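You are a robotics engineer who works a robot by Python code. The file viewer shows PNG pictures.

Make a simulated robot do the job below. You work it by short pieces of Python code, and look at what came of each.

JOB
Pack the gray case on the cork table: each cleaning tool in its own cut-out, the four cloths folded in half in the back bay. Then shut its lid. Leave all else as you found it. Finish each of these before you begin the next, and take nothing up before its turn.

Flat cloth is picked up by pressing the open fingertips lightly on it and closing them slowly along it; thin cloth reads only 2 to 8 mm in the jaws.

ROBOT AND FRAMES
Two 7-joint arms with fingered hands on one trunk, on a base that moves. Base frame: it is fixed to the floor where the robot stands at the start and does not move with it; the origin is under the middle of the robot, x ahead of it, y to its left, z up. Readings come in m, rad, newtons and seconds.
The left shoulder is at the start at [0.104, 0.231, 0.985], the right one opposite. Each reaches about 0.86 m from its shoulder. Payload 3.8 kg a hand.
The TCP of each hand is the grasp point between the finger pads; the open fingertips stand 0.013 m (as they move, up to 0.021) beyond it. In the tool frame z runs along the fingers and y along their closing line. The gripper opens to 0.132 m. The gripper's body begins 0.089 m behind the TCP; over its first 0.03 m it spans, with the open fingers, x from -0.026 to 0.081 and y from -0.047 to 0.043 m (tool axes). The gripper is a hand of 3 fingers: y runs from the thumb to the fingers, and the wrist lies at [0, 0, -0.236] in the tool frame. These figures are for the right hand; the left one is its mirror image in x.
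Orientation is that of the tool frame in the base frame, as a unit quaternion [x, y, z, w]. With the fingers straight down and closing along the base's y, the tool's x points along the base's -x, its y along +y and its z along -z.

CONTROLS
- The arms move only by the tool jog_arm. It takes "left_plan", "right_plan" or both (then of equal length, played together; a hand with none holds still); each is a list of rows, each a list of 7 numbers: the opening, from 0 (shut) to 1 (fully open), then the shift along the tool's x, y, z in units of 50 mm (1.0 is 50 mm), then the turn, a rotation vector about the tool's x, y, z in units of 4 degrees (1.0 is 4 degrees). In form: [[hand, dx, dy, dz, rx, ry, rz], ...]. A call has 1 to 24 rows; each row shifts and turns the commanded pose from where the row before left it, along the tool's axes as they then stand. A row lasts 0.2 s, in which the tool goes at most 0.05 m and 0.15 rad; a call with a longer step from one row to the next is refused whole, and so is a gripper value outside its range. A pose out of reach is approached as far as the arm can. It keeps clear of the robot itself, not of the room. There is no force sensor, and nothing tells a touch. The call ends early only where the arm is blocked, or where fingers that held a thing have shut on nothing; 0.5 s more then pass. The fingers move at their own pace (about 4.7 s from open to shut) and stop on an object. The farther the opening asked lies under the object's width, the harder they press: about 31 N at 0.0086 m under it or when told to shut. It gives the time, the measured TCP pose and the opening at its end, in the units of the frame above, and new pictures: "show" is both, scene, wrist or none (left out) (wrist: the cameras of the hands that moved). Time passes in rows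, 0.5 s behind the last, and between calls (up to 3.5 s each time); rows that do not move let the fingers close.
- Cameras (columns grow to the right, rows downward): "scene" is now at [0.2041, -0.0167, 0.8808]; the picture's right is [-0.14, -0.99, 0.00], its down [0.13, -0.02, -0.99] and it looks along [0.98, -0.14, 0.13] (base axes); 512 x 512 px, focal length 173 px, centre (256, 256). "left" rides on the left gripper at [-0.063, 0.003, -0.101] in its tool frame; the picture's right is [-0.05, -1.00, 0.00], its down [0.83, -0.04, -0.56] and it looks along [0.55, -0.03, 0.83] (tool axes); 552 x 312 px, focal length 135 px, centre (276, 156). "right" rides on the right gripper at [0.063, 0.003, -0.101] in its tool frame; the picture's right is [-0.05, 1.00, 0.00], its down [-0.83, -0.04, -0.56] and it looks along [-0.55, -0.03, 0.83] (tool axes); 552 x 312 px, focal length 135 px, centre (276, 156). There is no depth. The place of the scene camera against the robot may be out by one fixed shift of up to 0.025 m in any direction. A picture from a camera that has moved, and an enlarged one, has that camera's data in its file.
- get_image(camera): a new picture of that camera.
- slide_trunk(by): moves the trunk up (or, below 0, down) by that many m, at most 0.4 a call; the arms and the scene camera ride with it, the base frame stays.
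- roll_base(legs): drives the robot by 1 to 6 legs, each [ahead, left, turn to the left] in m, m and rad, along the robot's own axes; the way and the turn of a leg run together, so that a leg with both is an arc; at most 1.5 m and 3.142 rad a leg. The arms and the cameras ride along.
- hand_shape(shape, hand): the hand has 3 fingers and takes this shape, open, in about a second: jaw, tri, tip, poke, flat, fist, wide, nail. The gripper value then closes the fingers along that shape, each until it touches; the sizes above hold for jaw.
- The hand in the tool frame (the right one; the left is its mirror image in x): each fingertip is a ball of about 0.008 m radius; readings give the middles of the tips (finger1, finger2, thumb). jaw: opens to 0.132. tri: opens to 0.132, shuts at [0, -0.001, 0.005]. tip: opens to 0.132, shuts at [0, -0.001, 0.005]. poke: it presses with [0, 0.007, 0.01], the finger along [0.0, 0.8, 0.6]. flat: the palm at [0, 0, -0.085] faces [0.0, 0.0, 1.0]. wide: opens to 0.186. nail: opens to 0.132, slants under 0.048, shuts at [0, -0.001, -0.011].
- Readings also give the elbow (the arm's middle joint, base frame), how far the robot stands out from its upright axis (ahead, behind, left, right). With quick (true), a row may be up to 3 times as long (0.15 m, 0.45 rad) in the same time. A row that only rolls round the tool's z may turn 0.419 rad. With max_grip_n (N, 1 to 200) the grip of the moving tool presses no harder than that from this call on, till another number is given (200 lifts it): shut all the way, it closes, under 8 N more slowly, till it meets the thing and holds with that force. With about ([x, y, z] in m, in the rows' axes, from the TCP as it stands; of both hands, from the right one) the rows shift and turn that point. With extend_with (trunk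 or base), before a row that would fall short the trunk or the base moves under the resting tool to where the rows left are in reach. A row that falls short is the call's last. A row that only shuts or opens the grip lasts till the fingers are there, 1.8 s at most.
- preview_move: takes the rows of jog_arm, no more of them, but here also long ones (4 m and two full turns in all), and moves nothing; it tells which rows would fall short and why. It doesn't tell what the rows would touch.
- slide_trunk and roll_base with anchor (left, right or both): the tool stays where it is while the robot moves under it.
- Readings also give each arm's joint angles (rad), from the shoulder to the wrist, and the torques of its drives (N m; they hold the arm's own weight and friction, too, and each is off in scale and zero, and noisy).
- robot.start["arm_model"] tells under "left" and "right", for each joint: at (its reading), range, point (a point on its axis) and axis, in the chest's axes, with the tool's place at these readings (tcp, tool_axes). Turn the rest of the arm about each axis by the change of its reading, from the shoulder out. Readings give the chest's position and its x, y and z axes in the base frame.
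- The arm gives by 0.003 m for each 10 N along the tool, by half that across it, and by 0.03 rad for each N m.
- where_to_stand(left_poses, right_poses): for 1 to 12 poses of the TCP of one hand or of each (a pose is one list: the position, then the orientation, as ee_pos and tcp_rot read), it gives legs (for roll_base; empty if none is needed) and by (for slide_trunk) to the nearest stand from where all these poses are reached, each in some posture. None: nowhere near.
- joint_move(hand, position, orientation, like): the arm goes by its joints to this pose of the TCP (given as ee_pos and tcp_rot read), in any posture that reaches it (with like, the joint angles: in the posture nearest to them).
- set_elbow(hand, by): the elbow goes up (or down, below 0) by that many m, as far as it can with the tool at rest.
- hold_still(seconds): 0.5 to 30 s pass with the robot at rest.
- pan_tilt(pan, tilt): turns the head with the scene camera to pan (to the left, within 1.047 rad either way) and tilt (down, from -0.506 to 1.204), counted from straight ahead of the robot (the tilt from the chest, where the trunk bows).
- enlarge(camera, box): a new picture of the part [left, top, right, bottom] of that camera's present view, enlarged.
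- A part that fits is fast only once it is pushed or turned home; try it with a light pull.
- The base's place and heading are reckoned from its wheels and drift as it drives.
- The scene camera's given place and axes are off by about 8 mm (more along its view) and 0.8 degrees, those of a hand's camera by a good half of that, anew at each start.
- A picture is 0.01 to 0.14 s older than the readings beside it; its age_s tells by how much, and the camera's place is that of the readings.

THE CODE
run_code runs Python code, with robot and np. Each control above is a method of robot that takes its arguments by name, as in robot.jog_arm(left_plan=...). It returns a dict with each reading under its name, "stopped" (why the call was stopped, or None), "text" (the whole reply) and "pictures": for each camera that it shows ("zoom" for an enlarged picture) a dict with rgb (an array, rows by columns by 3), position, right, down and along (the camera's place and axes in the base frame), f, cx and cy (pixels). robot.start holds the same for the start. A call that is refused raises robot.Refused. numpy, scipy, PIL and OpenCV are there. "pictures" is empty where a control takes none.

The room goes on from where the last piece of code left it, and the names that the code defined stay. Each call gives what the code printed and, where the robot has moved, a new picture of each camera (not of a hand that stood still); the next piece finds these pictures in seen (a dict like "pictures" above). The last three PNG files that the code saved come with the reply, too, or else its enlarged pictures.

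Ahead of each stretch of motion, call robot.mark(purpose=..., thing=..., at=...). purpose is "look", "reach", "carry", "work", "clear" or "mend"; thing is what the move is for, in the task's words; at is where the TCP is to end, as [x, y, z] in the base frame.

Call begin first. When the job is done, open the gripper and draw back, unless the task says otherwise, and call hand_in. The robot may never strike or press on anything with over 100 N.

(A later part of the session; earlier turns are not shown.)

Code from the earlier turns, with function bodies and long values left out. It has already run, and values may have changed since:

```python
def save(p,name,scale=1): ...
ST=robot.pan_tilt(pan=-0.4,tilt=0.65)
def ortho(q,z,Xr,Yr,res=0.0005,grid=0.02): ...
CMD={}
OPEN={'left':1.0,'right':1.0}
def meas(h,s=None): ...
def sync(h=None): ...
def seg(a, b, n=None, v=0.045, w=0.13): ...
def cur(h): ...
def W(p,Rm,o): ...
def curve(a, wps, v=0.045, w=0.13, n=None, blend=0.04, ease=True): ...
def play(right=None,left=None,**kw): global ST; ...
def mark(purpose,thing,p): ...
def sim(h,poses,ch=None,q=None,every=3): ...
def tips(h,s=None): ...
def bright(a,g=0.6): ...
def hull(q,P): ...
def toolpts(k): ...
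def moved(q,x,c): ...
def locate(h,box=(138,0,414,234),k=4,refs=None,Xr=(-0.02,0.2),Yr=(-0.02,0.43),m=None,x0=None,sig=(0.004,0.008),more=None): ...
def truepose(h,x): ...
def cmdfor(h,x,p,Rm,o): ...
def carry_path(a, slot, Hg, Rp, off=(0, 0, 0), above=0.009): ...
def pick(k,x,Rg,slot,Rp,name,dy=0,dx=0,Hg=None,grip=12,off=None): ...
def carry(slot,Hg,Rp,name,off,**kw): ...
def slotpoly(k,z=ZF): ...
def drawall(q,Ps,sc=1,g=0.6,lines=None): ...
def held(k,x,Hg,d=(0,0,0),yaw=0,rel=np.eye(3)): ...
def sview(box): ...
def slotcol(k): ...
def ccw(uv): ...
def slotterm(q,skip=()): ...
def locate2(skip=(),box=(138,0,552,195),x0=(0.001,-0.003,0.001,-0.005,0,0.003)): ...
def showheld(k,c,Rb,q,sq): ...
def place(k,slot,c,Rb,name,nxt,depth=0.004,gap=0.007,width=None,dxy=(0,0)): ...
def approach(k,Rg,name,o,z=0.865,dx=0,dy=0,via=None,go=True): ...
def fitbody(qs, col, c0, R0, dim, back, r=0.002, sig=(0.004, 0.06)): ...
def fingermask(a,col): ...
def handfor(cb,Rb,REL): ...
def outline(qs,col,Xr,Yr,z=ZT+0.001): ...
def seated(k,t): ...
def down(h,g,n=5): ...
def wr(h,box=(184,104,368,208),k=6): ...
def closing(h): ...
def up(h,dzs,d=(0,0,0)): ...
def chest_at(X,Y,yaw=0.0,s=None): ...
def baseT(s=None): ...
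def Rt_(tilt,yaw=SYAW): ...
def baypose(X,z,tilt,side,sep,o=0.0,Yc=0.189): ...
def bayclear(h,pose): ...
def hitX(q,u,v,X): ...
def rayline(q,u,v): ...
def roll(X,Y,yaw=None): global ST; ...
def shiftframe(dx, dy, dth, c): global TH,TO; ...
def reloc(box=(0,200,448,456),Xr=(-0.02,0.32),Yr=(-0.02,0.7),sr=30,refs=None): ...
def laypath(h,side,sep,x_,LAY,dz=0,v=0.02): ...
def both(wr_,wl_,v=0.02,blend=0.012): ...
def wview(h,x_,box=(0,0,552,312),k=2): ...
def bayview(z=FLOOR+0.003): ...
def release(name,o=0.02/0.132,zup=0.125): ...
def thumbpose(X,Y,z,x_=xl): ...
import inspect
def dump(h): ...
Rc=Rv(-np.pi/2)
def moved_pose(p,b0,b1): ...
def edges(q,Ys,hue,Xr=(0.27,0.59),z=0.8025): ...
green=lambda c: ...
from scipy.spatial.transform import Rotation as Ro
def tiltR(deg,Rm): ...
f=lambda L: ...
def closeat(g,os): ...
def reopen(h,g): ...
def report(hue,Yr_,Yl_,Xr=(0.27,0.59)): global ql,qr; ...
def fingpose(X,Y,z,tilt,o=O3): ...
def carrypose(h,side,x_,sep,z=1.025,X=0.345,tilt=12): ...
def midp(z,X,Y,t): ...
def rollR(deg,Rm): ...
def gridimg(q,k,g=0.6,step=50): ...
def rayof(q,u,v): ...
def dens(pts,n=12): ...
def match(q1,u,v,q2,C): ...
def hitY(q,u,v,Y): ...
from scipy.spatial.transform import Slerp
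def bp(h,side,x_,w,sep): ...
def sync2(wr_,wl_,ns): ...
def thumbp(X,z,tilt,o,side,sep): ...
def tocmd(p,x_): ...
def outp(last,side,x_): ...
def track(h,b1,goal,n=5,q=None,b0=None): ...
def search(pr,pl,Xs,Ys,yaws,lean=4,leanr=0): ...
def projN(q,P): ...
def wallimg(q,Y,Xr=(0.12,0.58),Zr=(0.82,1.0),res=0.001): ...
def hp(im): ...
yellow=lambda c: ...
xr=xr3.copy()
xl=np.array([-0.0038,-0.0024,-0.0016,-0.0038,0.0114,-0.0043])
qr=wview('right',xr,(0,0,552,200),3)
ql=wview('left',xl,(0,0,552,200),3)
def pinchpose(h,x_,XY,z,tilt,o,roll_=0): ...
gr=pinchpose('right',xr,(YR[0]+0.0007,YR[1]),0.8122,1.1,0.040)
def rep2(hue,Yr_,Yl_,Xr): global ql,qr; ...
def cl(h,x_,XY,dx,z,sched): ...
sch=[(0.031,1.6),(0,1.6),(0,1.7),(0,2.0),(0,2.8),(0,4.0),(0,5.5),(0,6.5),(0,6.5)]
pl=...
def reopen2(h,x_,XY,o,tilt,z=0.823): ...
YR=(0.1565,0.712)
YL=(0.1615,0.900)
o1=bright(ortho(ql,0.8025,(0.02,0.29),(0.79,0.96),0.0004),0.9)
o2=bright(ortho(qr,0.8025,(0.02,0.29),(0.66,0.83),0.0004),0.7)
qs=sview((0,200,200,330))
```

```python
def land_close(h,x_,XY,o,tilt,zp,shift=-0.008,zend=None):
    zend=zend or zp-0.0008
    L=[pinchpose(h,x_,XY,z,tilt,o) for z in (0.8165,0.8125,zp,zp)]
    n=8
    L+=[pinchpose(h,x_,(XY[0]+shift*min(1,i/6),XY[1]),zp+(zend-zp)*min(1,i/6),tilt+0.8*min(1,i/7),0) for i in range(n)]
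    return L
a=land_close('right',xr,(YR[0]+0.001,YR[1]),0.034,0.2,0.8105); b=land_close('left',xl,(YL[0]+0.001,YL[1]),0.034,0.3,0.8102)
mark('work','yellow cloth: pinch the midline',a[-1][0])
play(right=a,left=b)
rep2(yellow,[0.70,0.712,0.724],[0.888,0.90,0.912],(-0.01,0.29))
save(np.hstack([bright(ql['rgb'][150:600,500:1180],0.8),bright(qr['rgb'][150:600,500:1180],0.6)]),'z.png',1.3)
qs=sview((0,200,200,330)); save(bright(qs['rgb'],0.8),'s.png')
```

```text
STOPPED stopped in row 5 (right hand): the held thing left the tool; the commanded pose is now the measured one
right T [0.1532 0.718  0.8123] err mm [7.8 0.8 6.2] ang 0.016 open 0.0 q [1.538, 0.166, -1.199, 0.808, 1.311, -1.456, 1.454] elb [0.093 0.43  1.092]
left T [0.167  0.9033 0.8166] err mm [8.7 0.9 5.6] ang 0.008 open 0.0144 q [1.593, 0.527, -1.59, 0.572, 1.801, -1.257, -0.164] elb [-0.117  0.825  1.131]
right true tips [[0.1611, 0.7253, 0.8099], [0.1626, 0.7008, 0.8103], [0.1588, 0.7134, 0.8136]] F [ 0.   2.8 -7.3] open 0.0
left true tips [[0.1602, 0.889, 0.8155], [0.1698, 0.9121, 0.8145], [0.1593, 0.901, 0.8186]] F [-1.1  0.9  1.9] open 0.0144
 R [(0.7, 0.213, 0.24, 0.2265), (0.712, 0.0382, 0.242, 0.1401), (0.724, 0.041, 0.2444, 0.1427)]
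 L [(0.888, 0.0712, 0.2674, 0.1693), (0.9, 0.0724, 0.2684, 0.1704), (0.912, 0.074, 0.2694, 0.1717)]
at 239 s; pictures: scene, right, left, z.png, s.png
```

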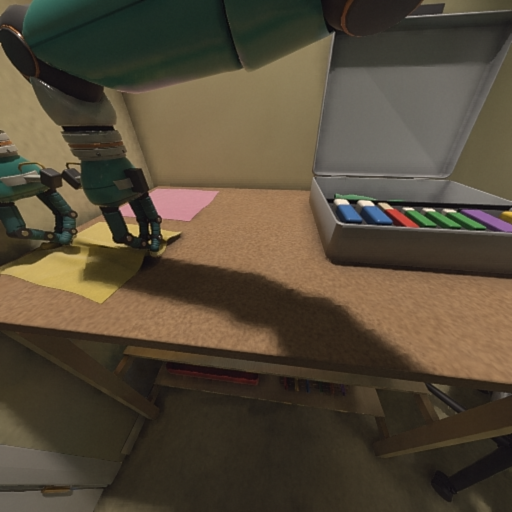

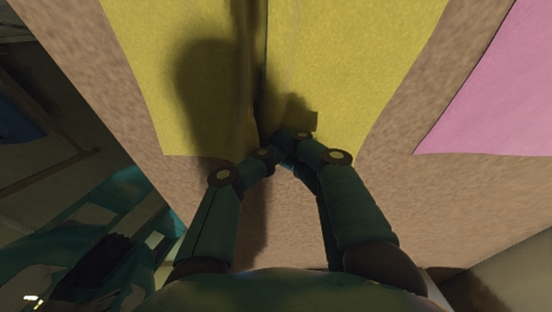

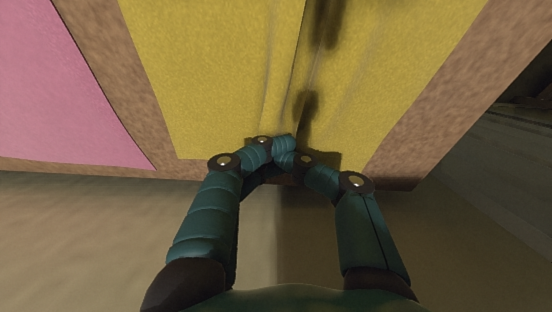

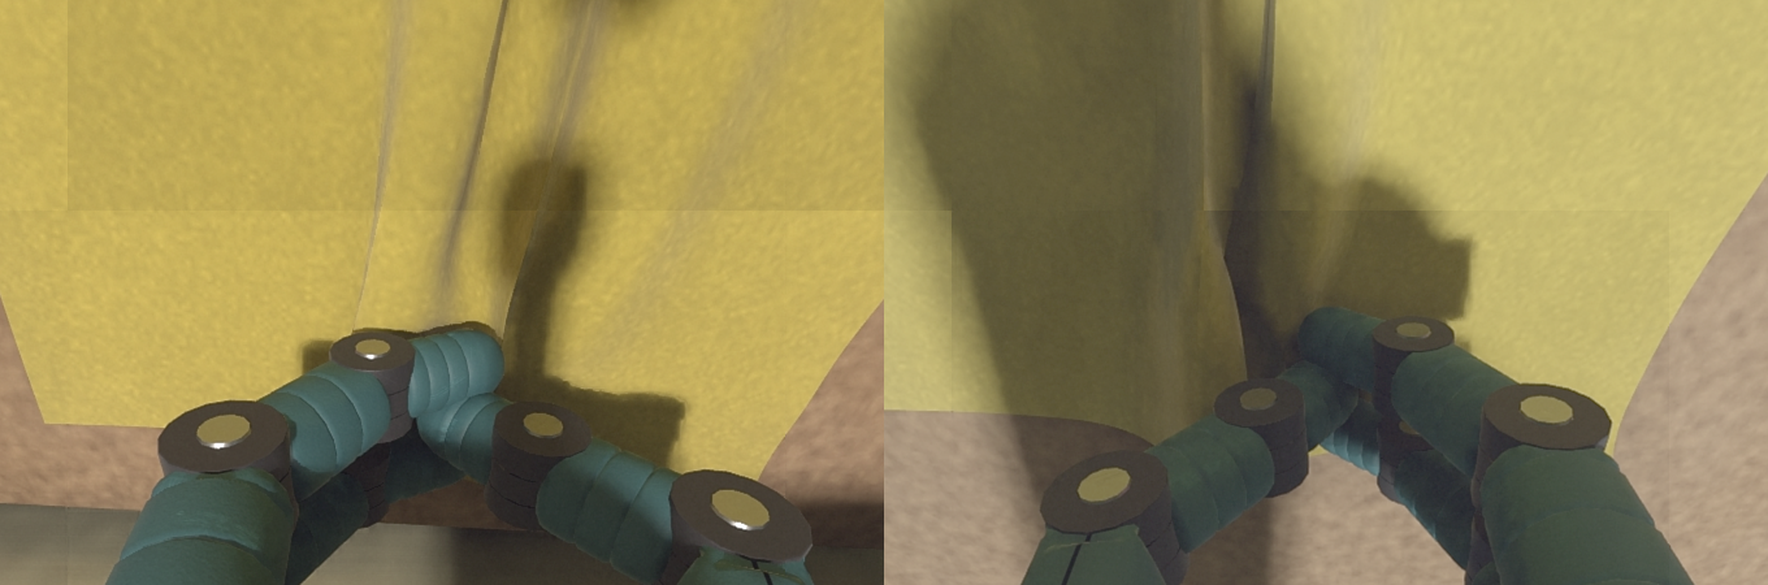

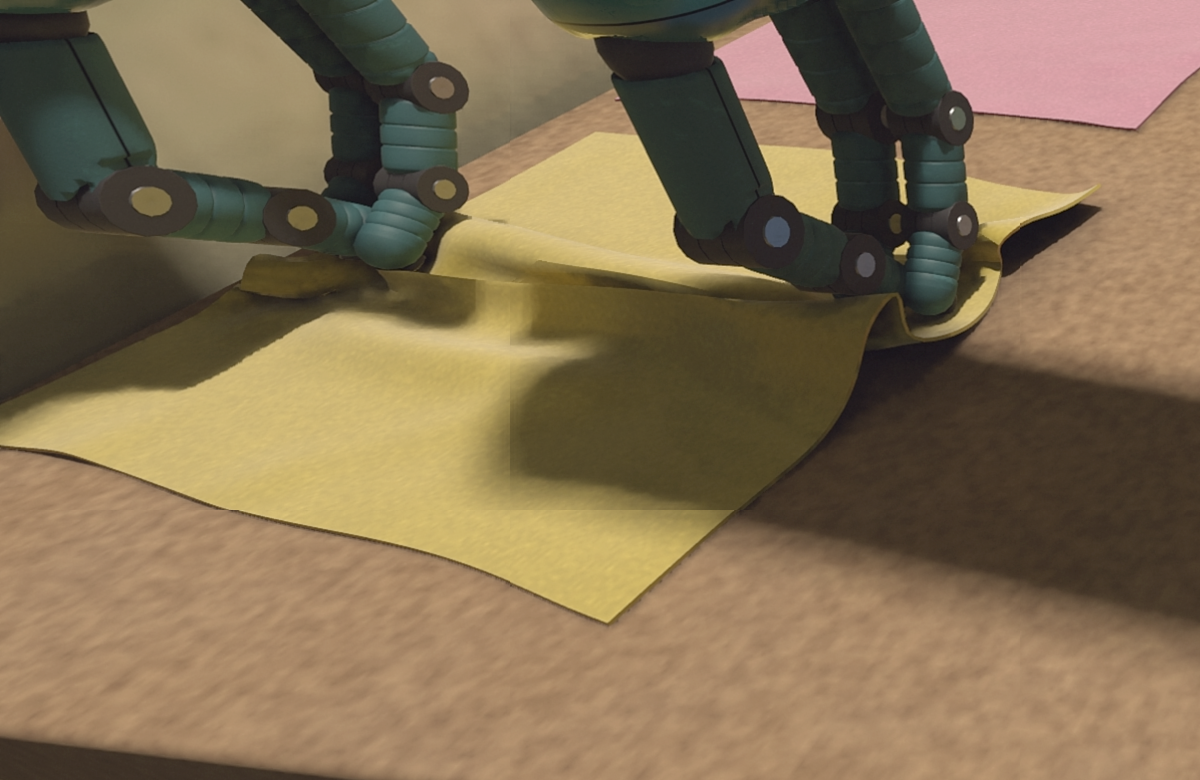

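```python
def fpose(h,x_,X,Y,z,tilt,o,lean=0):
    """lowest finger's middle at (X,Y,z)"""
    Rm=rollR(lean,tiltR(tilt,Rc))
    c=[Rm@np.array([s*0.012,0.008+o/2,0.005]) for s in (-1,1)]
    mid=(c[0]+c[1])/2; low=min(c[0][2],c[1][2])
    return tocmd(W(np.array([X-mid[0],Y-mid[1],z-low]),Rm,o/0.132),x_)
for lean,tilt,Y in ((0,-10,0.89),(6,-12,0.885),(10,-15,0.885),(10,-20,0.885)):
    L=[fpose('left',xl,X,Y,0.808,tilt,0.03,lean) for X in (0.105,0.05)]
    print(lean,tilt); sim('left',seg(cur('left'),L[0],n=4)+seg(L[0],L[1],n=3),every=3)
```

```text
0 -10
0 [0.147 0.901 0.817] e 0.0000 [ 1.59  0.59 -1.59  0.7   1.78 -1.28 -0.1 ] elb [-0.13  0.84  1.14] wr [0.15 0.9  1.05]
3 [0.087 0.892 0.819] e 0.0000 [ 1.59  0.73 -1.61  0.97  1.75 -1.38  0.03] elb [-0.16  0.87  1.15] wr [0.13 0.89 1.05]
6 [0.032 0.892 0.819] e 0.0000 [ 1.56  0.92 -1.61  1.3   1.7  -1.34  0.16] elb [-0.21  0.91  1.16] wr [0.07 0.89 1.05]
6 -12
0 [0.147 0.899 0.818] e 0.0000 [ 1.6   0.59 -1.61  0.72  1.76 -1.28 -0.06] elb [-0.13  0.84  1.14] wr [0.15 0.89 1.05]
3 [0.087 0.886 0.82 ] e 0.0000 [ 1.62  0.69 -1.67  1.01  1.69 -1.4   0.14] elb [-0.15  0.86  1.16] wr [0.13 0.86 1.05]
6 [0.032 0.886 0.82 ] e 0.0000 [ 1.61  0.88 -1.67  1.34  1.64 -1.36  0.28] elb [-0.19  0.9   1.17] wr [0.08 0.86 1.05]
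10 -15
0 [0.147 0.899 0.818] e 0.0000 [ 1.61  0.57 -1.62  0.71  1.75 -1.3  -0.05] elb [-0.12  0.83  1.14] wr [0.16 0.89 1.05]
3 [0.088 0.886 0.822] e 0.0000 [ 1.64  0.63 -1.7   0.96  1.67 -1.45  0.17] elb [-0.13  0.85  1.16] wr [0.15 0.85 1.05]
6 [0.033 0.886 0.822] e 0.0000 [ 1.64  0.83 -1.71  1.31  1.62 -1.41  0.33] elb [-0.18  0.89  1.17] wr [0.09 0.85 1.05]
10 -20
0 [0.147 0.899 0.818] e 0.0000 [ 1.61  0.54 -1.62  0.65  1.76 -1.33 -0.08] elb [-0.12  0.83  1.14] wr [0.16 0.89 1.05]
3 [0.089 0.885 0.824] e 0.0000 [ 1.64  0.53 -1.71  0.77  1.7  -1.55  0.08] elb [-0.11  0.82  1.14] wr [0.17 0.85 1.04]
6 [0.034 0.885 0.824] e 0.0000 [ 1.64  0.75 -1.72  1.18  1.67 -1.5   0.27] elb [-0.16  0.87  1.17] wr [0.11 0.85 1.04]
at 239 s; pictures: none, as the robot has not moved
```

```python
def smooth(h,x_,X0,X1,Y,tilt=-19,o=0.030):
    c=cur(h); m=meas(h)
    p1=W(m[0]+np.array([0,0,0.003]),c[1],o/0.132); p2=W(m[0]+np.array([-0.001,0,0.010]),c[1],o/0.132); p3=W(m[0]+np.array([-0.003,0,0.024]),c[1],o/0.132)
    top=fpose(h,x_,X0+0.008,Y,0.832,tilt,o)
    L=[p1,p2,p3]+seg(p3,top,n=4)+[fpose(h,x_,X0+0.002,Y,0.816,tilt,o),fpose(h,x_,X0,Y,0.8095,tilt,o),fpose(h,x_,X0-0.001,Y,0.8075,tilt,o)]
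    L+=[fpose(h,x_,X0+(X1-X0)*s,Y,0.8075,tilt,o) for s in (0.08,0.2,0.35,0.5,0.65,0.8,0.93,1.0,1.0)]
    return L
a=smooth('right',xr,0.076,0.022,0.706); b=smooth('left',xl,0.108,0.052,0.886)
sim('left',b); 
for p,q in list(zip(a,b))[::3]:
    camr=p[0]+p[1]@np.array([0.063,0,-0.115]); caml=q[0]+q[1]@np.array([-0.063,0,-0.115]); print(np.round(camr-caml,3))
mark('mend','yellow cloth: smooth it flat',a[-1][0])
play(right=a,left=b)
rep2(yellow,[0.70,0.712,0.724],[0.888,0.90,0.912],(-0.02,0.29))
qs=sview((0,200,200,340)); save(bright(qs['rgb'],0.8),'s.png')
save(bright(ortho(qs,0.8025,(-0.02,0.31),(0.66,0.96),0.0005),0.8),'o.png',1.3)
```

```text
0 [0.167 0.903 0.82 ] e 0.0000 [ 1.59  0.53 -1.58  0.58  1.79 -1.26 -0.16] elb [-0.12  0.83  1.13] wr [0.16 0.9  1.06]
3 [0.148 0.9   0.842] e 0.0000 [ 1.62  0.57 -1.56  0.65  1.76 -1.38 -0.12] elb [-0.12  0.83  1.15] wr [0.16 0.9  1.08]
6 [0.1   0.888 0.846] e 0.0000 [ 1.63  0.49 -1.6   0.53  1.77 -1.63 -0.16] elb [-0.11  0.81  1.14] wr [0.17 0.89 1.07]
9 [0.091 0.888 0.821] e 0.0000 [ 1.59  0.51 -1.6   0.59  1.75 -1.59 -0.13] elb [-0.11  0.82  1.13] wr [0.17 0.89 1.05]
12 [0.072 0.888 0.821] e 0.0000 [ 1.58  0.62 -1.6   0.8   1.75 -1.56 -0.03] elb [-0.14  0.85  1.14] wr [0.15 0.89 1.05]
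15 [0.047 0.888 0.821] e 0.0000 [ 1.57  0.73 -1.61  1.    1.75 -1.53  0.05] elb [-0.16  0.87  1.15] wr [0.12 0.89 1.05]
18 [0.036 0.888 0.821] e 0.0000 [ 1.57  0.78 -1.61  1.08  1.75 -1.51  0.08] elb [-0.17  0.88  1.15] wr [0.11 0.89 1.05]
[-0.01  -0.058 -0.004]
[-0.016 -0.056 -0.004]
[-0.037 -0.051 -0.006]
[-0.037 -0.051 -0.006]
[-0.036 -0.051 -0.006]
[-0.035 -0.051 -0.006]
[-0.035 -0.051 -0.006]
t 243.1
right T [0.0015 0.7124 0.8179] err mm [3.8 1.2 1.8] ang 0.018 open 0.0294 q [1.407, 0.164, -1.107, 1.134, 1.449, -1.527, 1.696] elb [0.09  0.414 1.054]
left T [0.0386 0.8874 0.8236] err mm [ 2.9 -1.   2.3] ang 0.008 open 0.0282 q [1.602, 0.777, -1.667, 1.077, 1.791, -1.484, 0.077] elb [-0.167  0.881  1.158]
right true tips [[0.0199, 0.719, 0.8113], [0.0265, 0.6951, 0.8105], [-0.0179, 0.7075, 0.8256]] F [-11.5  -2.9 -18.4] open 0.0294
left true tips [[0.0538, 0.8727, 0.8098], [0.0539, 0.8964, 0.8105], [0.0107, 0.8851, 0.825]] F [-5.   0.3 -7.3] open 0.0282
 R [(0.7, 0.0738, 0.1862, 0.13), (0.712, 0.0604, 0.1778, 0.1191), (0.724, -0.0058, 0.1696, 0.0819)]
 L [(0.888, 0.0218, 0.2154, 0.1186), (0.9, 0.1228, 0.224, 0.1734), (0.912, 0.1262, 0.1982, 0.1622)]
at 244 s; pictures: scene, right, left, s.png, o.png
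```

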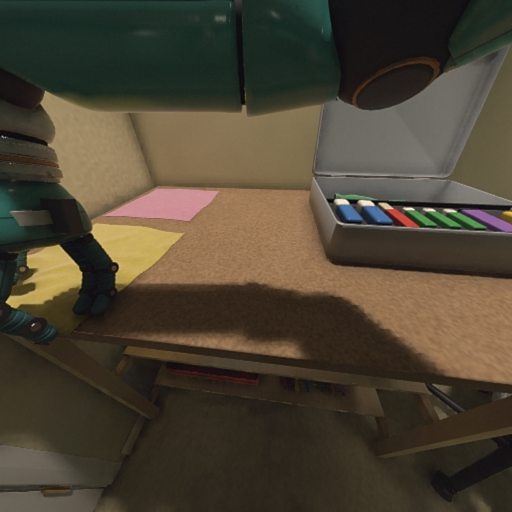

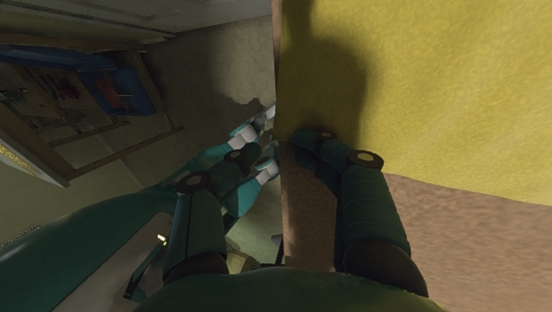

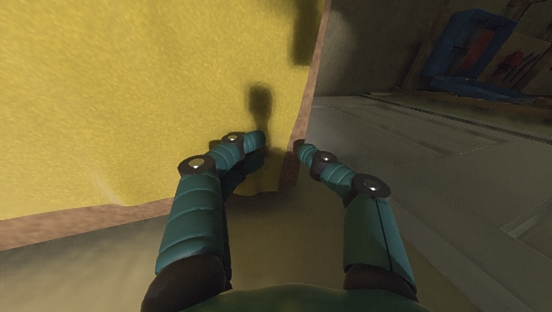

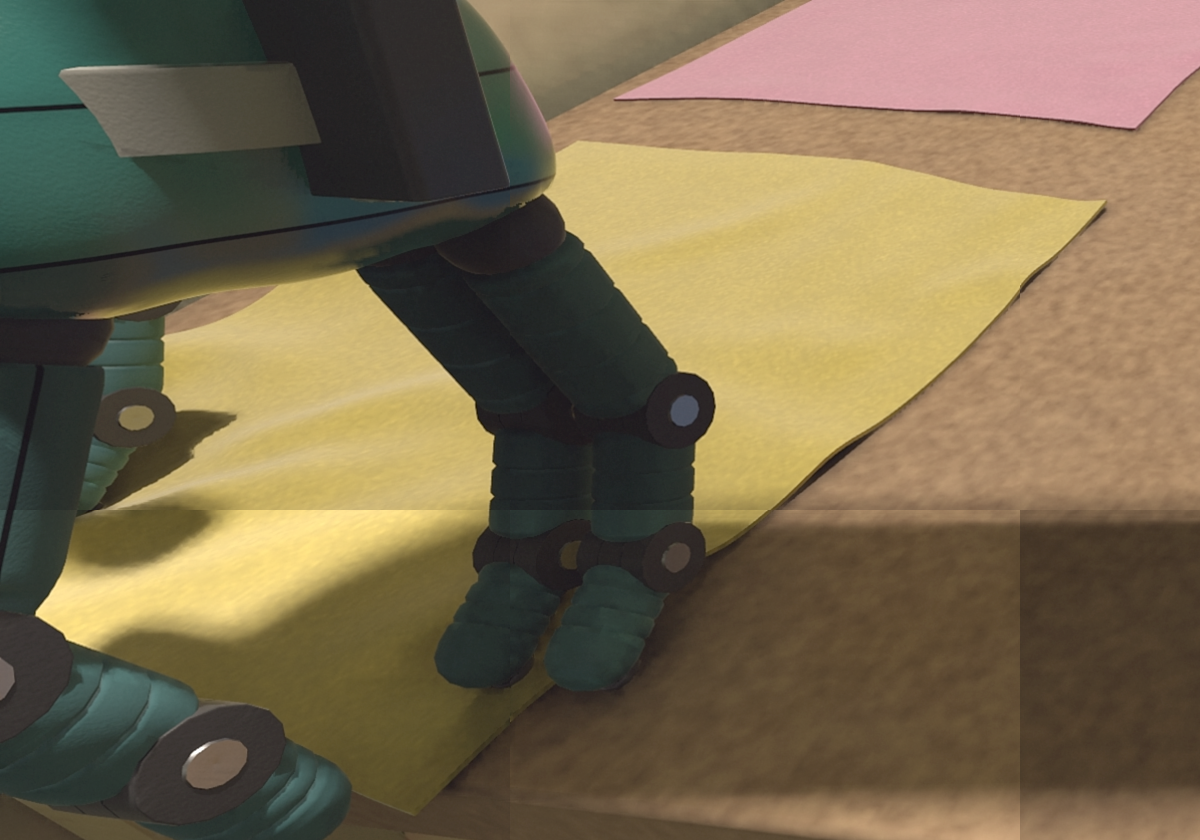

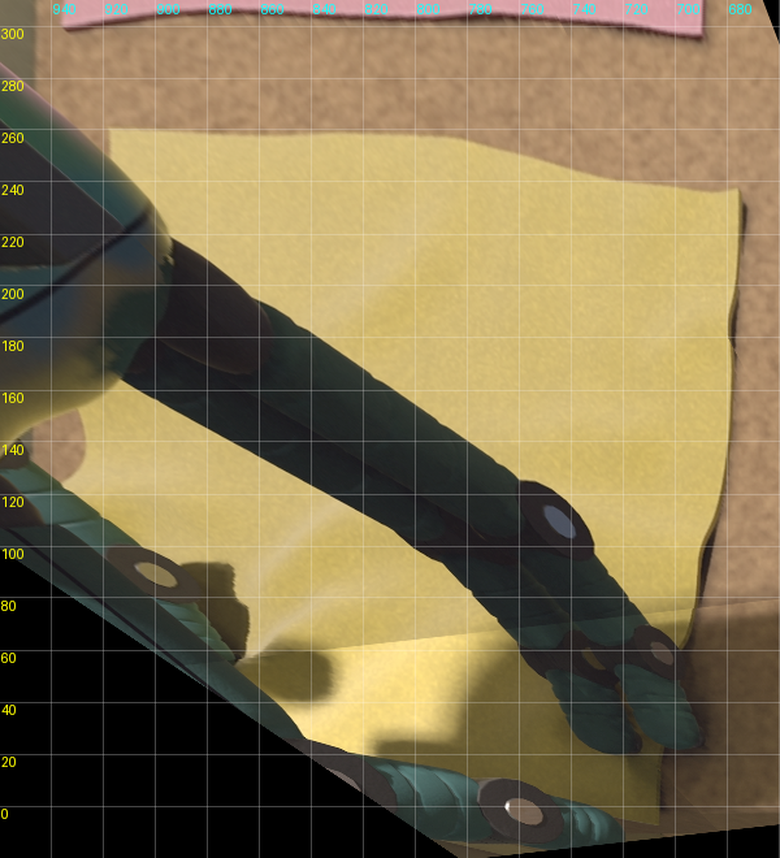

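```python
YR=(0.118,0.720); YL=(0.142,0.897)
def hover(h,x_,XY,tilt,o=0.045):
    c=cur(h); m=meas(h); g=pinchpose(h,x_,XY,0.828,tilt,o)
    return curve(c,[W(m[0]+np.array([0.002,0,0.016]),c[1],c[2]),W(g[0]+np.array([-0.03,0,0.012]),tiltR(-4,g[1]),o/0.132),g],n=8,blend=0.012)
a=hover('right',xr,YR,1.0); b=hover('left',xl,YL,0.9)
mark('reach','yellow cloth',a[-1][0])
play(right=a,left=b)
rep2(yellow,[0.708,0.72,0.732],[0.885,0.897,0.909],(-0.02,0.29))
o1=bright(ortho(ql,0.8025,(-0.02,0.29),(0.79,0.96),0.0004),0.9)
o2=bright(ortho(qr,0.8025,(-0.02,0.29),(0.66,0.83),0.0004),0.7)
save(np.hstack([o1,o2]),'g.png',1.5)
qs=sview((0,200,200,340)); save(bright(qs['rgb'],0.8),'s.png')
```

```text
t 245.9
right T [0.1136 0.7251 0.8211] err mm [-0.2 -0.1 -3.3] ang 0.005 open 0.0451 q [1.534, 0.169, -1.211, 0.962, 1.29, -1.484, 1.597] elb [0.094 0.428 1.092]
left T [0.1461 0.8985 0.8302] err mm [ 0.3 -0.9  0.6] ang 0.004 open 0.0451 q [1.597, 0.675, -1.569, 0.85, 1.752, -1.248, -0.033] elb [-0.144  0.859  1.149]
right true tips [[0.148, 0.7317, 0.8198], [0.1491, 0.7082, 0.8204], [0.0866, 0.7191, 0.8201]] F [-0.9  0.9 -1.2] open 0.0451
left true tips [[0.1722, 0.884, 0.8248], [0.1742, 0.9085, 0.8231], [0.1105, 0.8965, 0.8244]] F [-1.6  0.2  2.1] open 0.0451
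 R [(0.708, 0.0248, 0.2386, 0.1317), (0.72, 0.024, 0.24, 0.132), (0.732, 0.0234, 0.2424, 0.1329)]
 L [(0.885, 0.0206, 0.2594, 0.14), (0.897, 0.0216, 0.2602, 0.1409), (0.909, 0.0226, 0.261, 0.1418)]
at 246 s; pictures: scene, right, left, g.png, s.png
```

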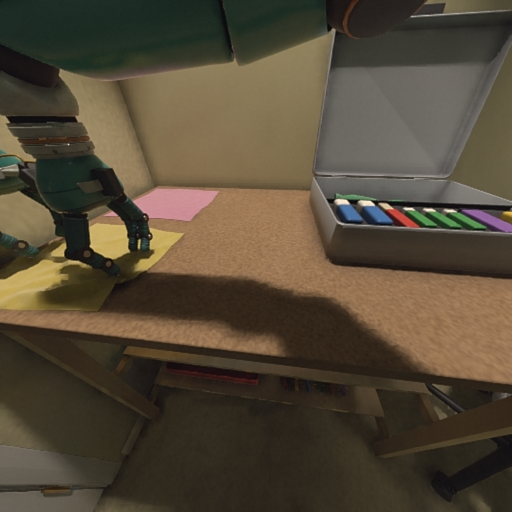

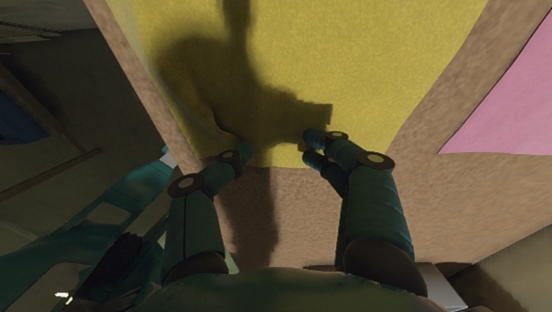

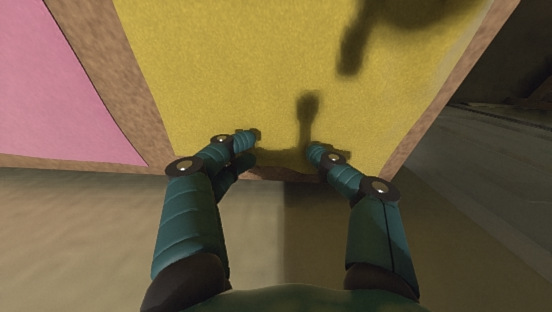

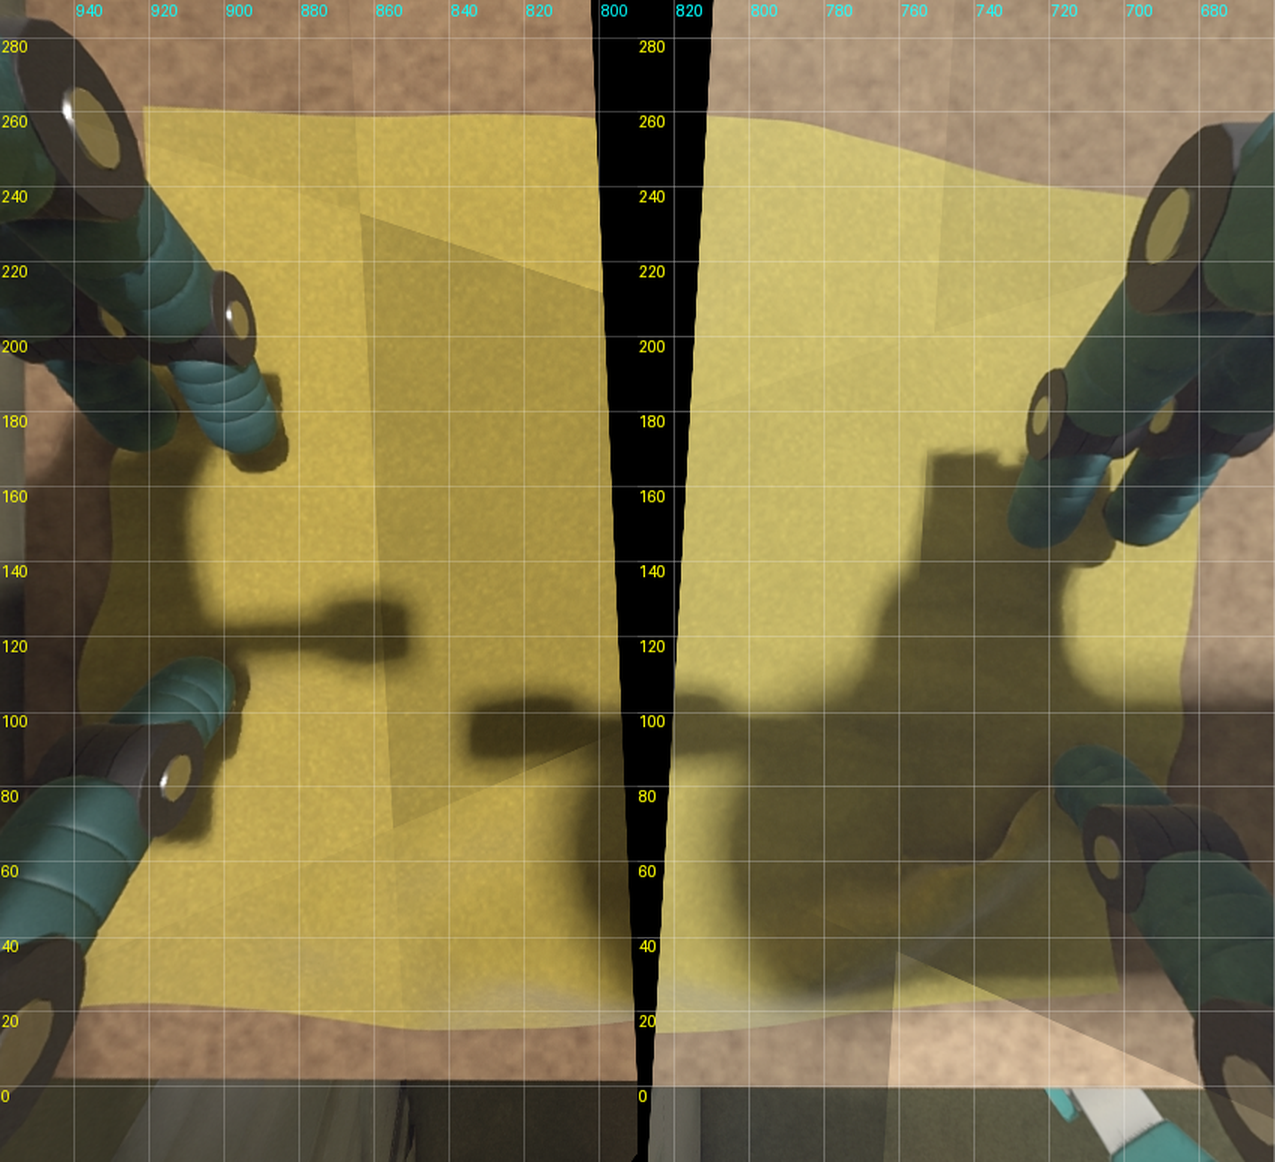

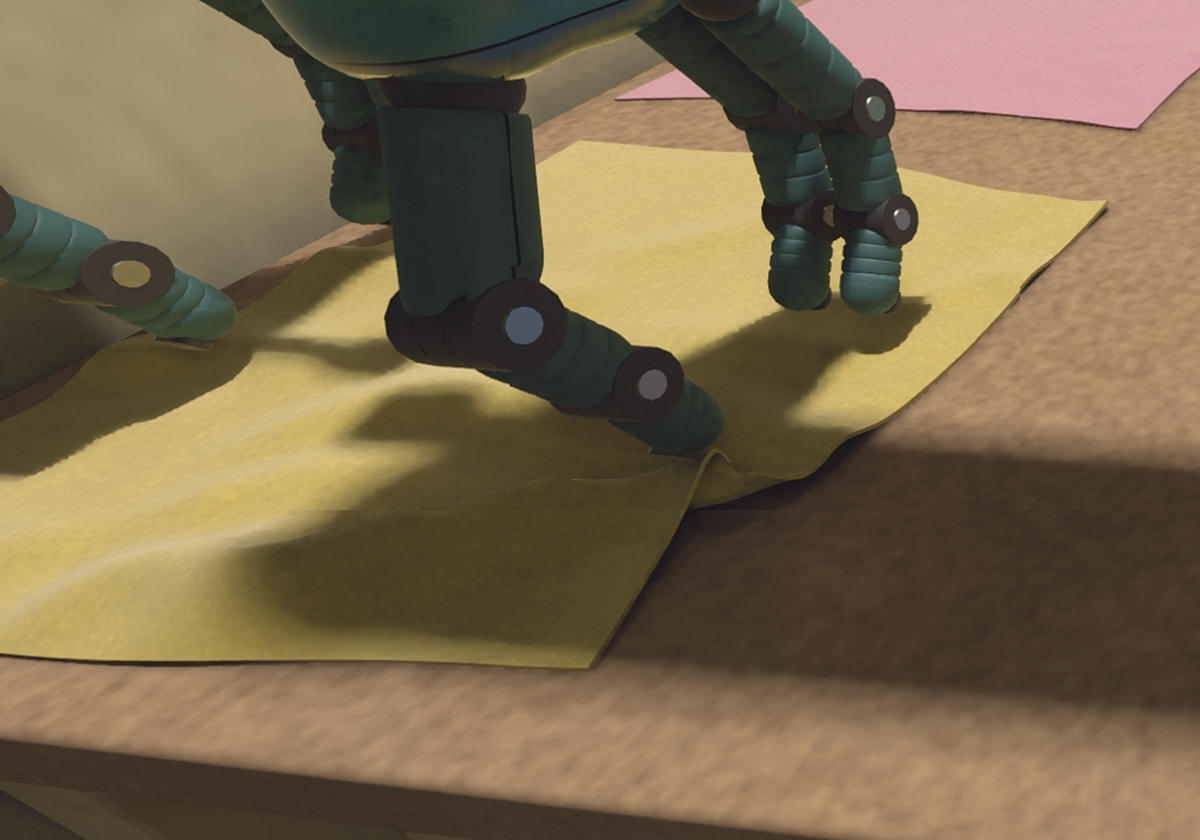

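```python
O_=0.045
YR=(0.1155,0.720); YL=(0.1418,0.897)
pr_=[pinchpose('right',xr,(YR[0]+dx,YR[1]),z,t,O_) for dx,z,t in ((0.003,0.836,1),(0.013,0.834,1),(0.014,0.822,1.5),(0.010,0.8175,1.5),(0.003,0.817,1.3),(0.0005,0.814,1.1),(0.0005,0.8118,1.1),(0.0005,0.8118,1.1))]
pl_=[pinchpose('left',xl,(YL[0]+dx,YL[1]),z,t,O_) for dx,z,t in ((0,0.828,.9),(0,0.827,.9),(0,0.824,.9),(0,0.821,.9),(0.0005,0.817,.9),(0.0005,0.8135,.9),(0.0005,0.8112,.9),(0.0005,0.8112,.9))]
mark('reach','yellow cloth',pr_[-1][0])
play(right=pr_,left=pl_)
rep2(yellow,[0.708,0.72,0.732],[0.885,0.897,0.909],(-0.02,0.29))
qs=sview((0,200,200,340)); save(bright(qs['rgb'],0.8),'s.png')
```

```text
t 248.0
right T [0.1145 0.7256 0.8113] err mm [2.6 0.4 3.1] ang 0.010 open 0.0445 q [1.517, 0.155, -1.211, 0.942, 1.264, -1.466, 1.592] elb [0.09  0.43  1.085]
left T [0.1451 0.8995 0.8169] err mm [-1.   0.1  4.1] ang 0.009 open 0.0458 q [1.573, 0.642, -1.566, 0.796, 1.745, -1.243, -0.058] elb [-0.14   0.852  1.138]
right true tips [[0.1503, 0.7325, 0.8103], [0.1517, 0.7084, 0.8109], [0.0905, 0.7209, 0.8113]] F [ -7.   -2.  -22.6] open 0.0445
left true tips [[0.1712, 0.885, 0.8112], [0.1731, 0.9095, 0.8096], [0.1105, 0.897, 0.811]] F [-0.  -0.7 -9.9] open 0.0458
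 R [(0.708, 0.0234, 0.238, 0.1307), (0.72, 0.0222, 0.2386, 0.1304), (0.732, 0.0214, 0.2406, 0.131)]
 L [(0.885, 0.0206, 0.2596, 0.1401), (0.897, 0.0212, 0.2604, 0.1408), (0.909, 0.022, 0.2614, 0.1417)]
at 248 s; pictures: scene, right, left, s.png
```

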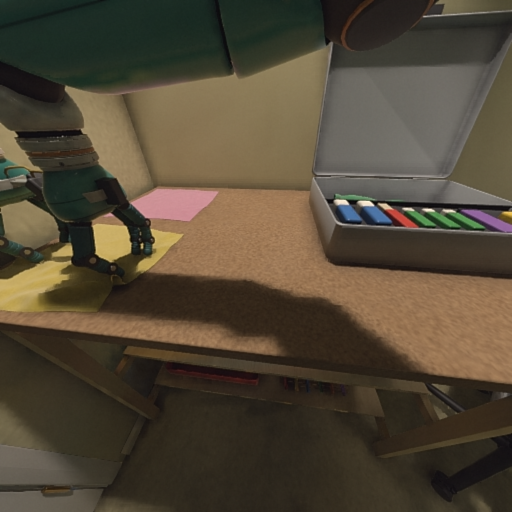

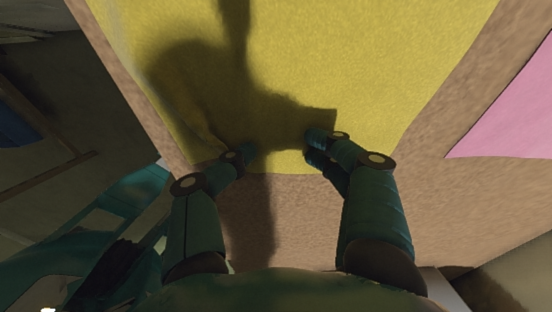

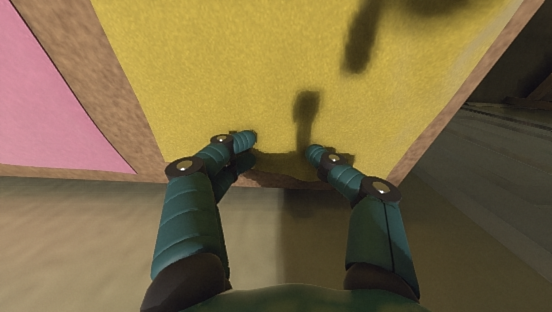

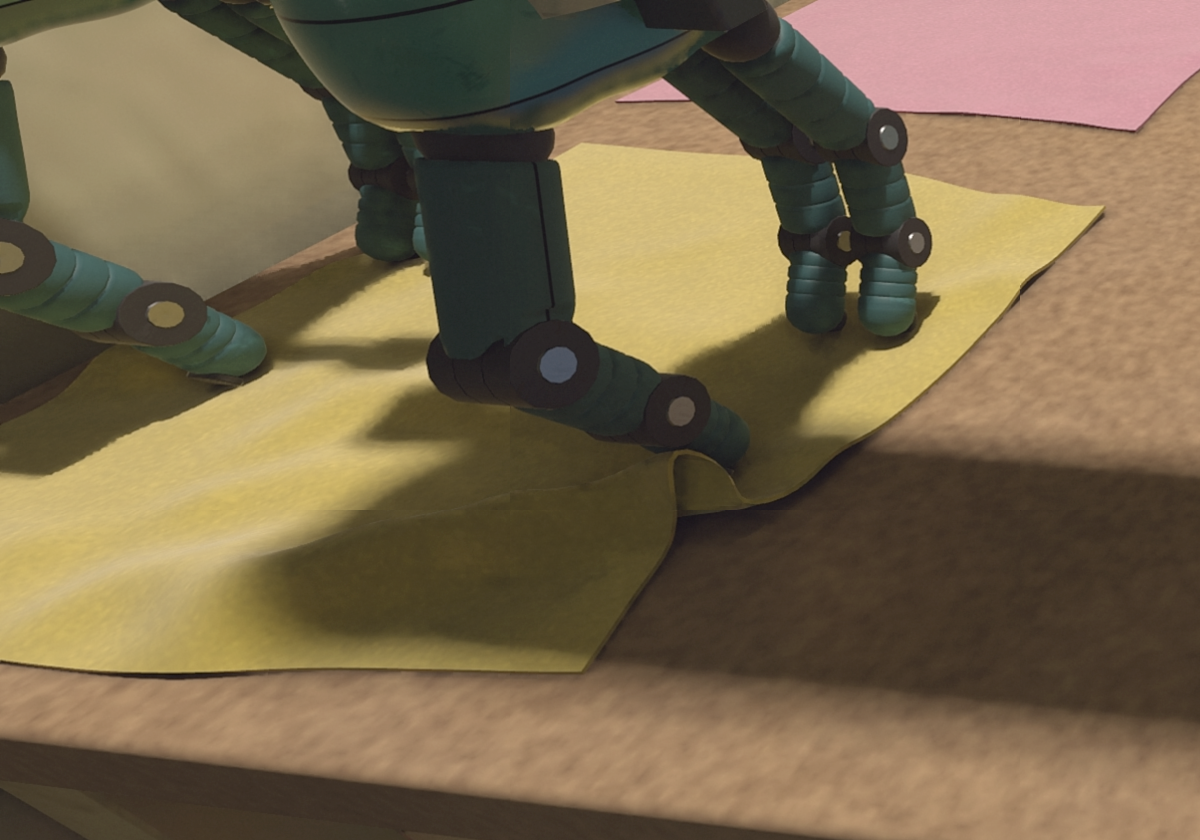

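```python
def gather(h,x_,X0,Y,shift,z0,z1,t0,t1,o0=0.045):
    os_=[o0]+list(np.arange(o0-0.0065,0.012,-0.0065))+[0,0,0,0,0]
    L=[]
    for i,o in enumerate(os_):
        s=min(1,i*0.0056/o0)
        L.append(pinchpose(h,x_,(X0+shift*s+0.00015*i,Y),z0+(z1-z0)*s,t0+(t1-t0)*s,o))
    return L
a=gather('right',xr,0.116,0.720,0.011,0.8135,0.8126,1.3,2.2); b=gather('left',xl,0.1423,0.897,0.020,0.8112,0.8106,1.2,2.0)
print(len(a),[round(p[2]*0.132,4) for p in a])
mark('work','yellow cloth: pinch the midline',a[-1][0])
play(right=a,left=b)
rep2(yellow,[0.708,0.72,0.732],[0.885,0.897,0.909],(-0.02,0.29))
save(np.hstack([bright(ql['rgb'][150:600,500:1180],0.8),bright(qr['rgb'][150:600,500:1180],0.6)]),'z.png',1.3)
qs=sview((0,200,200,340)); save(bright(qs['rgb'],0.8),'s.png')
```

```text
11 [0.045, np.float64(0.0385), np.float64(0.032), np.float64(0.0255), np.float64(0.019), np.float64(0.0125), 0.0, 0.0, 0.0, 0.0, 0.0]
t 250.7
right T [0.1211 0.7257 0.809 ] err mm [-3.3  0.5  0. ] ang 0.006 open 0.008 q [1.52, 0.148, -1.213, 0.909, 1.26, -1.463, 1.567] elb [0.088 0.431 1.086]
left T [0.1673 0.8996 0.8158] err mm [-0.3  0.2  3.6] ang 0.004 open 0.0 q [1.573, 0.56, -1.539, 0.646, 1.749, -1.236, -0.124] elb [-0.124  0.833  1.13 ]
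right true tips [[0.1311, 0.7322, 0.811], [0.133, 0.7085, 0.8102], [0.125, 0.7208, 0.8144]] F [ 3.1  0.5 -9.9] open 0.008
left true tips [[0.1637, 0.885, 0.8102], [0.1638, 0.909, 0.8104], [0.164, 0.8976, 0.8136]] F [-1.6 -0.1 -5.7] open 0.0
 R [(0.708, 0.1898, 0.2208, 0.2053), (0.72, 0.014, 0.2232, 0.1186), (0.732, 0.0166, 0.2276, 0.1221)]
 L [(0.885, 0.0478, 0.2578, 0.1528), (0.897, 0.0498, 0.2596, 0.1547), (0.909, 0.051, 0.2616, 0.1563)]
at 251 s; pictures: scene, right, left, z.png, s.png
```

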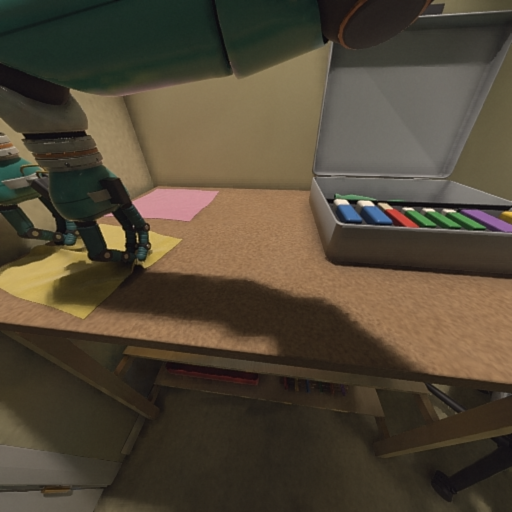

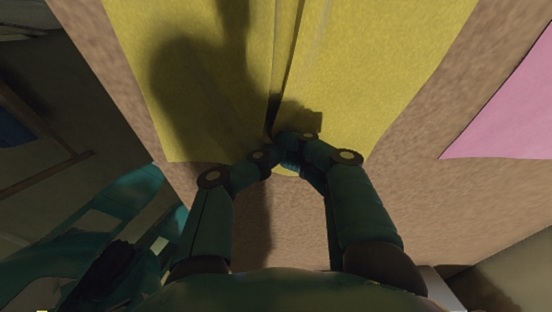

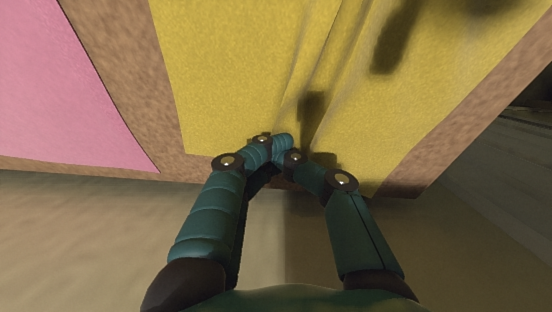

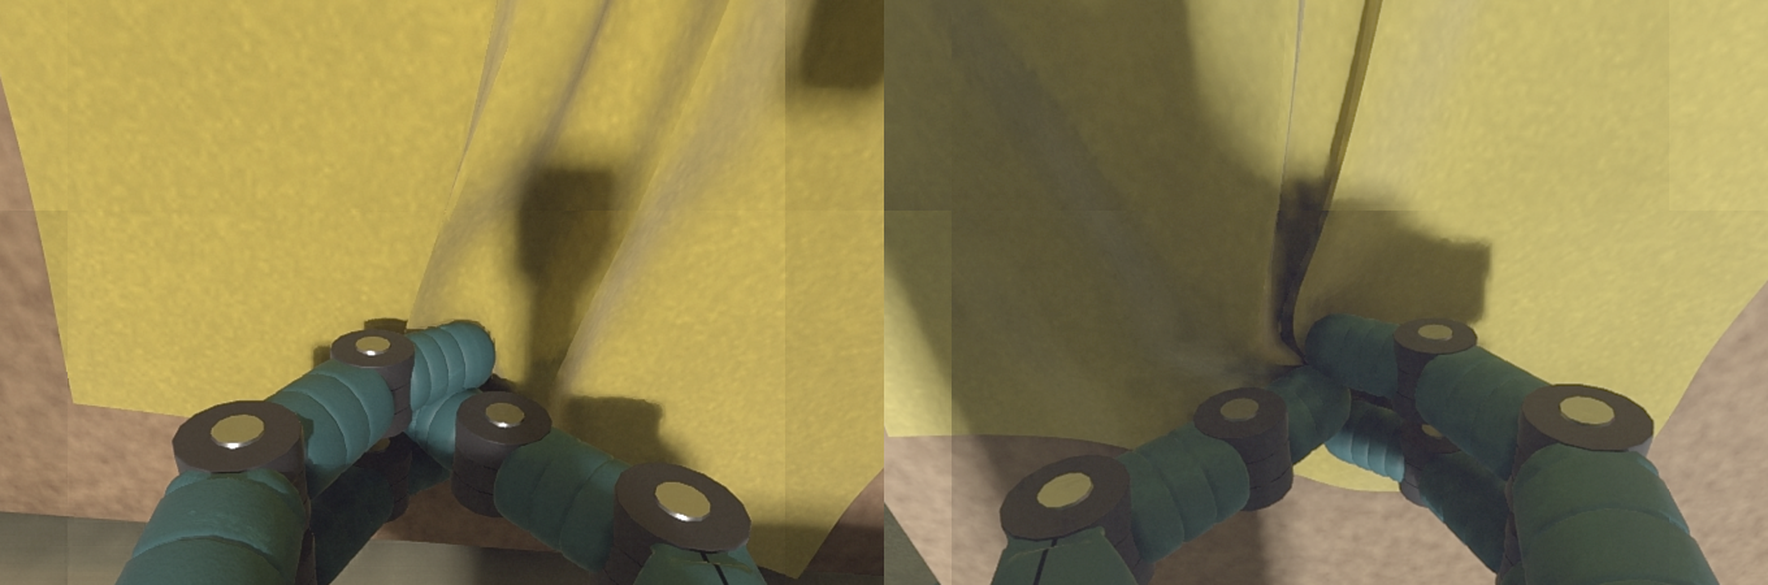

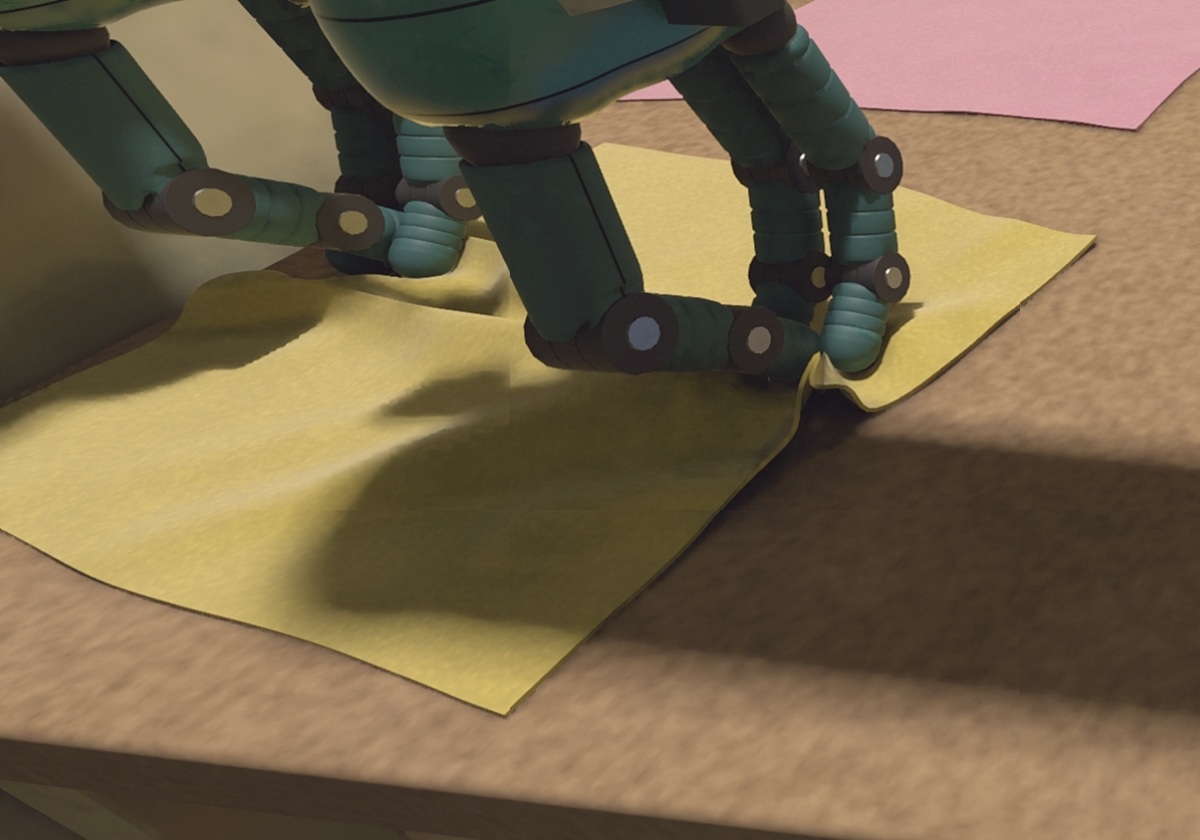

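```python
g=pinchpose('left',xl,(0.158,0.897),0.842,0.8,0.0)
mark('mend','yellow cloth: pinch the left end with the fingertips',g[0])
c=cur('left'); m=meas('left')
play(left=[W(m[0]+np.array([0,0,0.004]),c[1],0.014/0.132),W(m[0]+np.array([-0.002,0,0.014]),c[1],0.02/0.132),W(g[0],g[1],0.03/0.132)])
r_=robot.hand_shape(shape='tip',hand='left')
print(r_['text'][:700])
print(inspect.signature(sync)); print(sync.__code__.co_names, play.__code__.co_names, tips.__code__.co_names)
```

```text
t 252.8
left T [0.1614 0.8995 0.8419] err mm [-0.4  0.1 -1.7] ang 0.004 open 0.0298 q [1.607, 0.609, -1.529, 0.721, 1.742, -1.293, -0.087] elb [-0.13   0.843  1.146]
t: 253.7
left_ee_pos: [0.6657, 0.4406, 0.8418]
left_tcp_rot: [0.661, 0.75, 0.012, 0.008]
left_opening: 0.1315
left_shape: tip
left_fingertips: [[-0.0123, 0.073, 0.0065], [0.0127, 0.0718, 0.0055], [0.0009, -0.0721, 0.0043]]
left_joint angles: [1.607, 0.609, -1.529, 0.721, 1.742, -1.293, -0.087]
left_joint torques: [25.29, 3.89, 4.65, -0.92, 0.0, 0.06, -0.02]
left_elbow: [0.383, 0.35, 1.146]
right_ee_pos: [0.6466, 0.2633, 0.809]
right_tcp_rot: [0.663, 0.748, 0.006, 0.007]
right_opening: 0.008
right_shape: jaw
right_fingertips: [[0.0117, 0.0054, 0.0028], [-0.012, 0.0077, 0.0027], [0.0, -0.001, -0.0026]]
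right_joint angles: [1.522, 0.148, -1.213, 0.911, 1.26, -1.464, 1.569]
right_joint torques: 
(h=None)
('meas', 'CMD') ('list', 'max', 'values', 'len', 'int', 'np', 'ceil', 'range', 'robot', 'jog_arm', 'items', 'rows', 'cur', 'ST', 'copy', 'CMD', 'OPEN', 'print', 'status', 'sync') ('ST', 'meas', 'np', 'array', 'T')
at 254 s; pictures: scene, left
```

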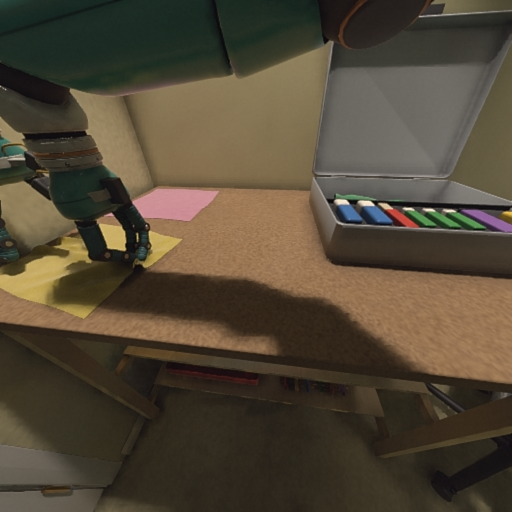

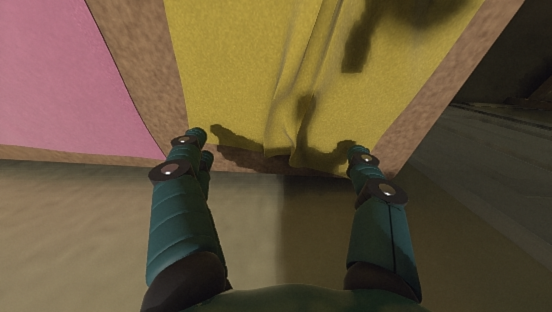

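```python
ST.update({k:v for k,v in r_.items()}); OPEN['left']=1.0
CMD['left']=CMD['left'] if not isinstance(CMD['left'],tuple) else CMD['left']
print(cur('left')[2], type(CMD['left']), len(CMD['left']))
ql=wview('left',xl,(138,0,414,208),6)
save(bright(ql['rgb'],0.75),'l.png',1.0)
save(bright(ortho(ql,0.8025,(0.03,0.28),(0.79,0.96),0.0003),0.85),'g.png',1.3)
```

```text
1.0 <class 'tuple'> 2
at 254 s; pictures: l.png, g.png
```

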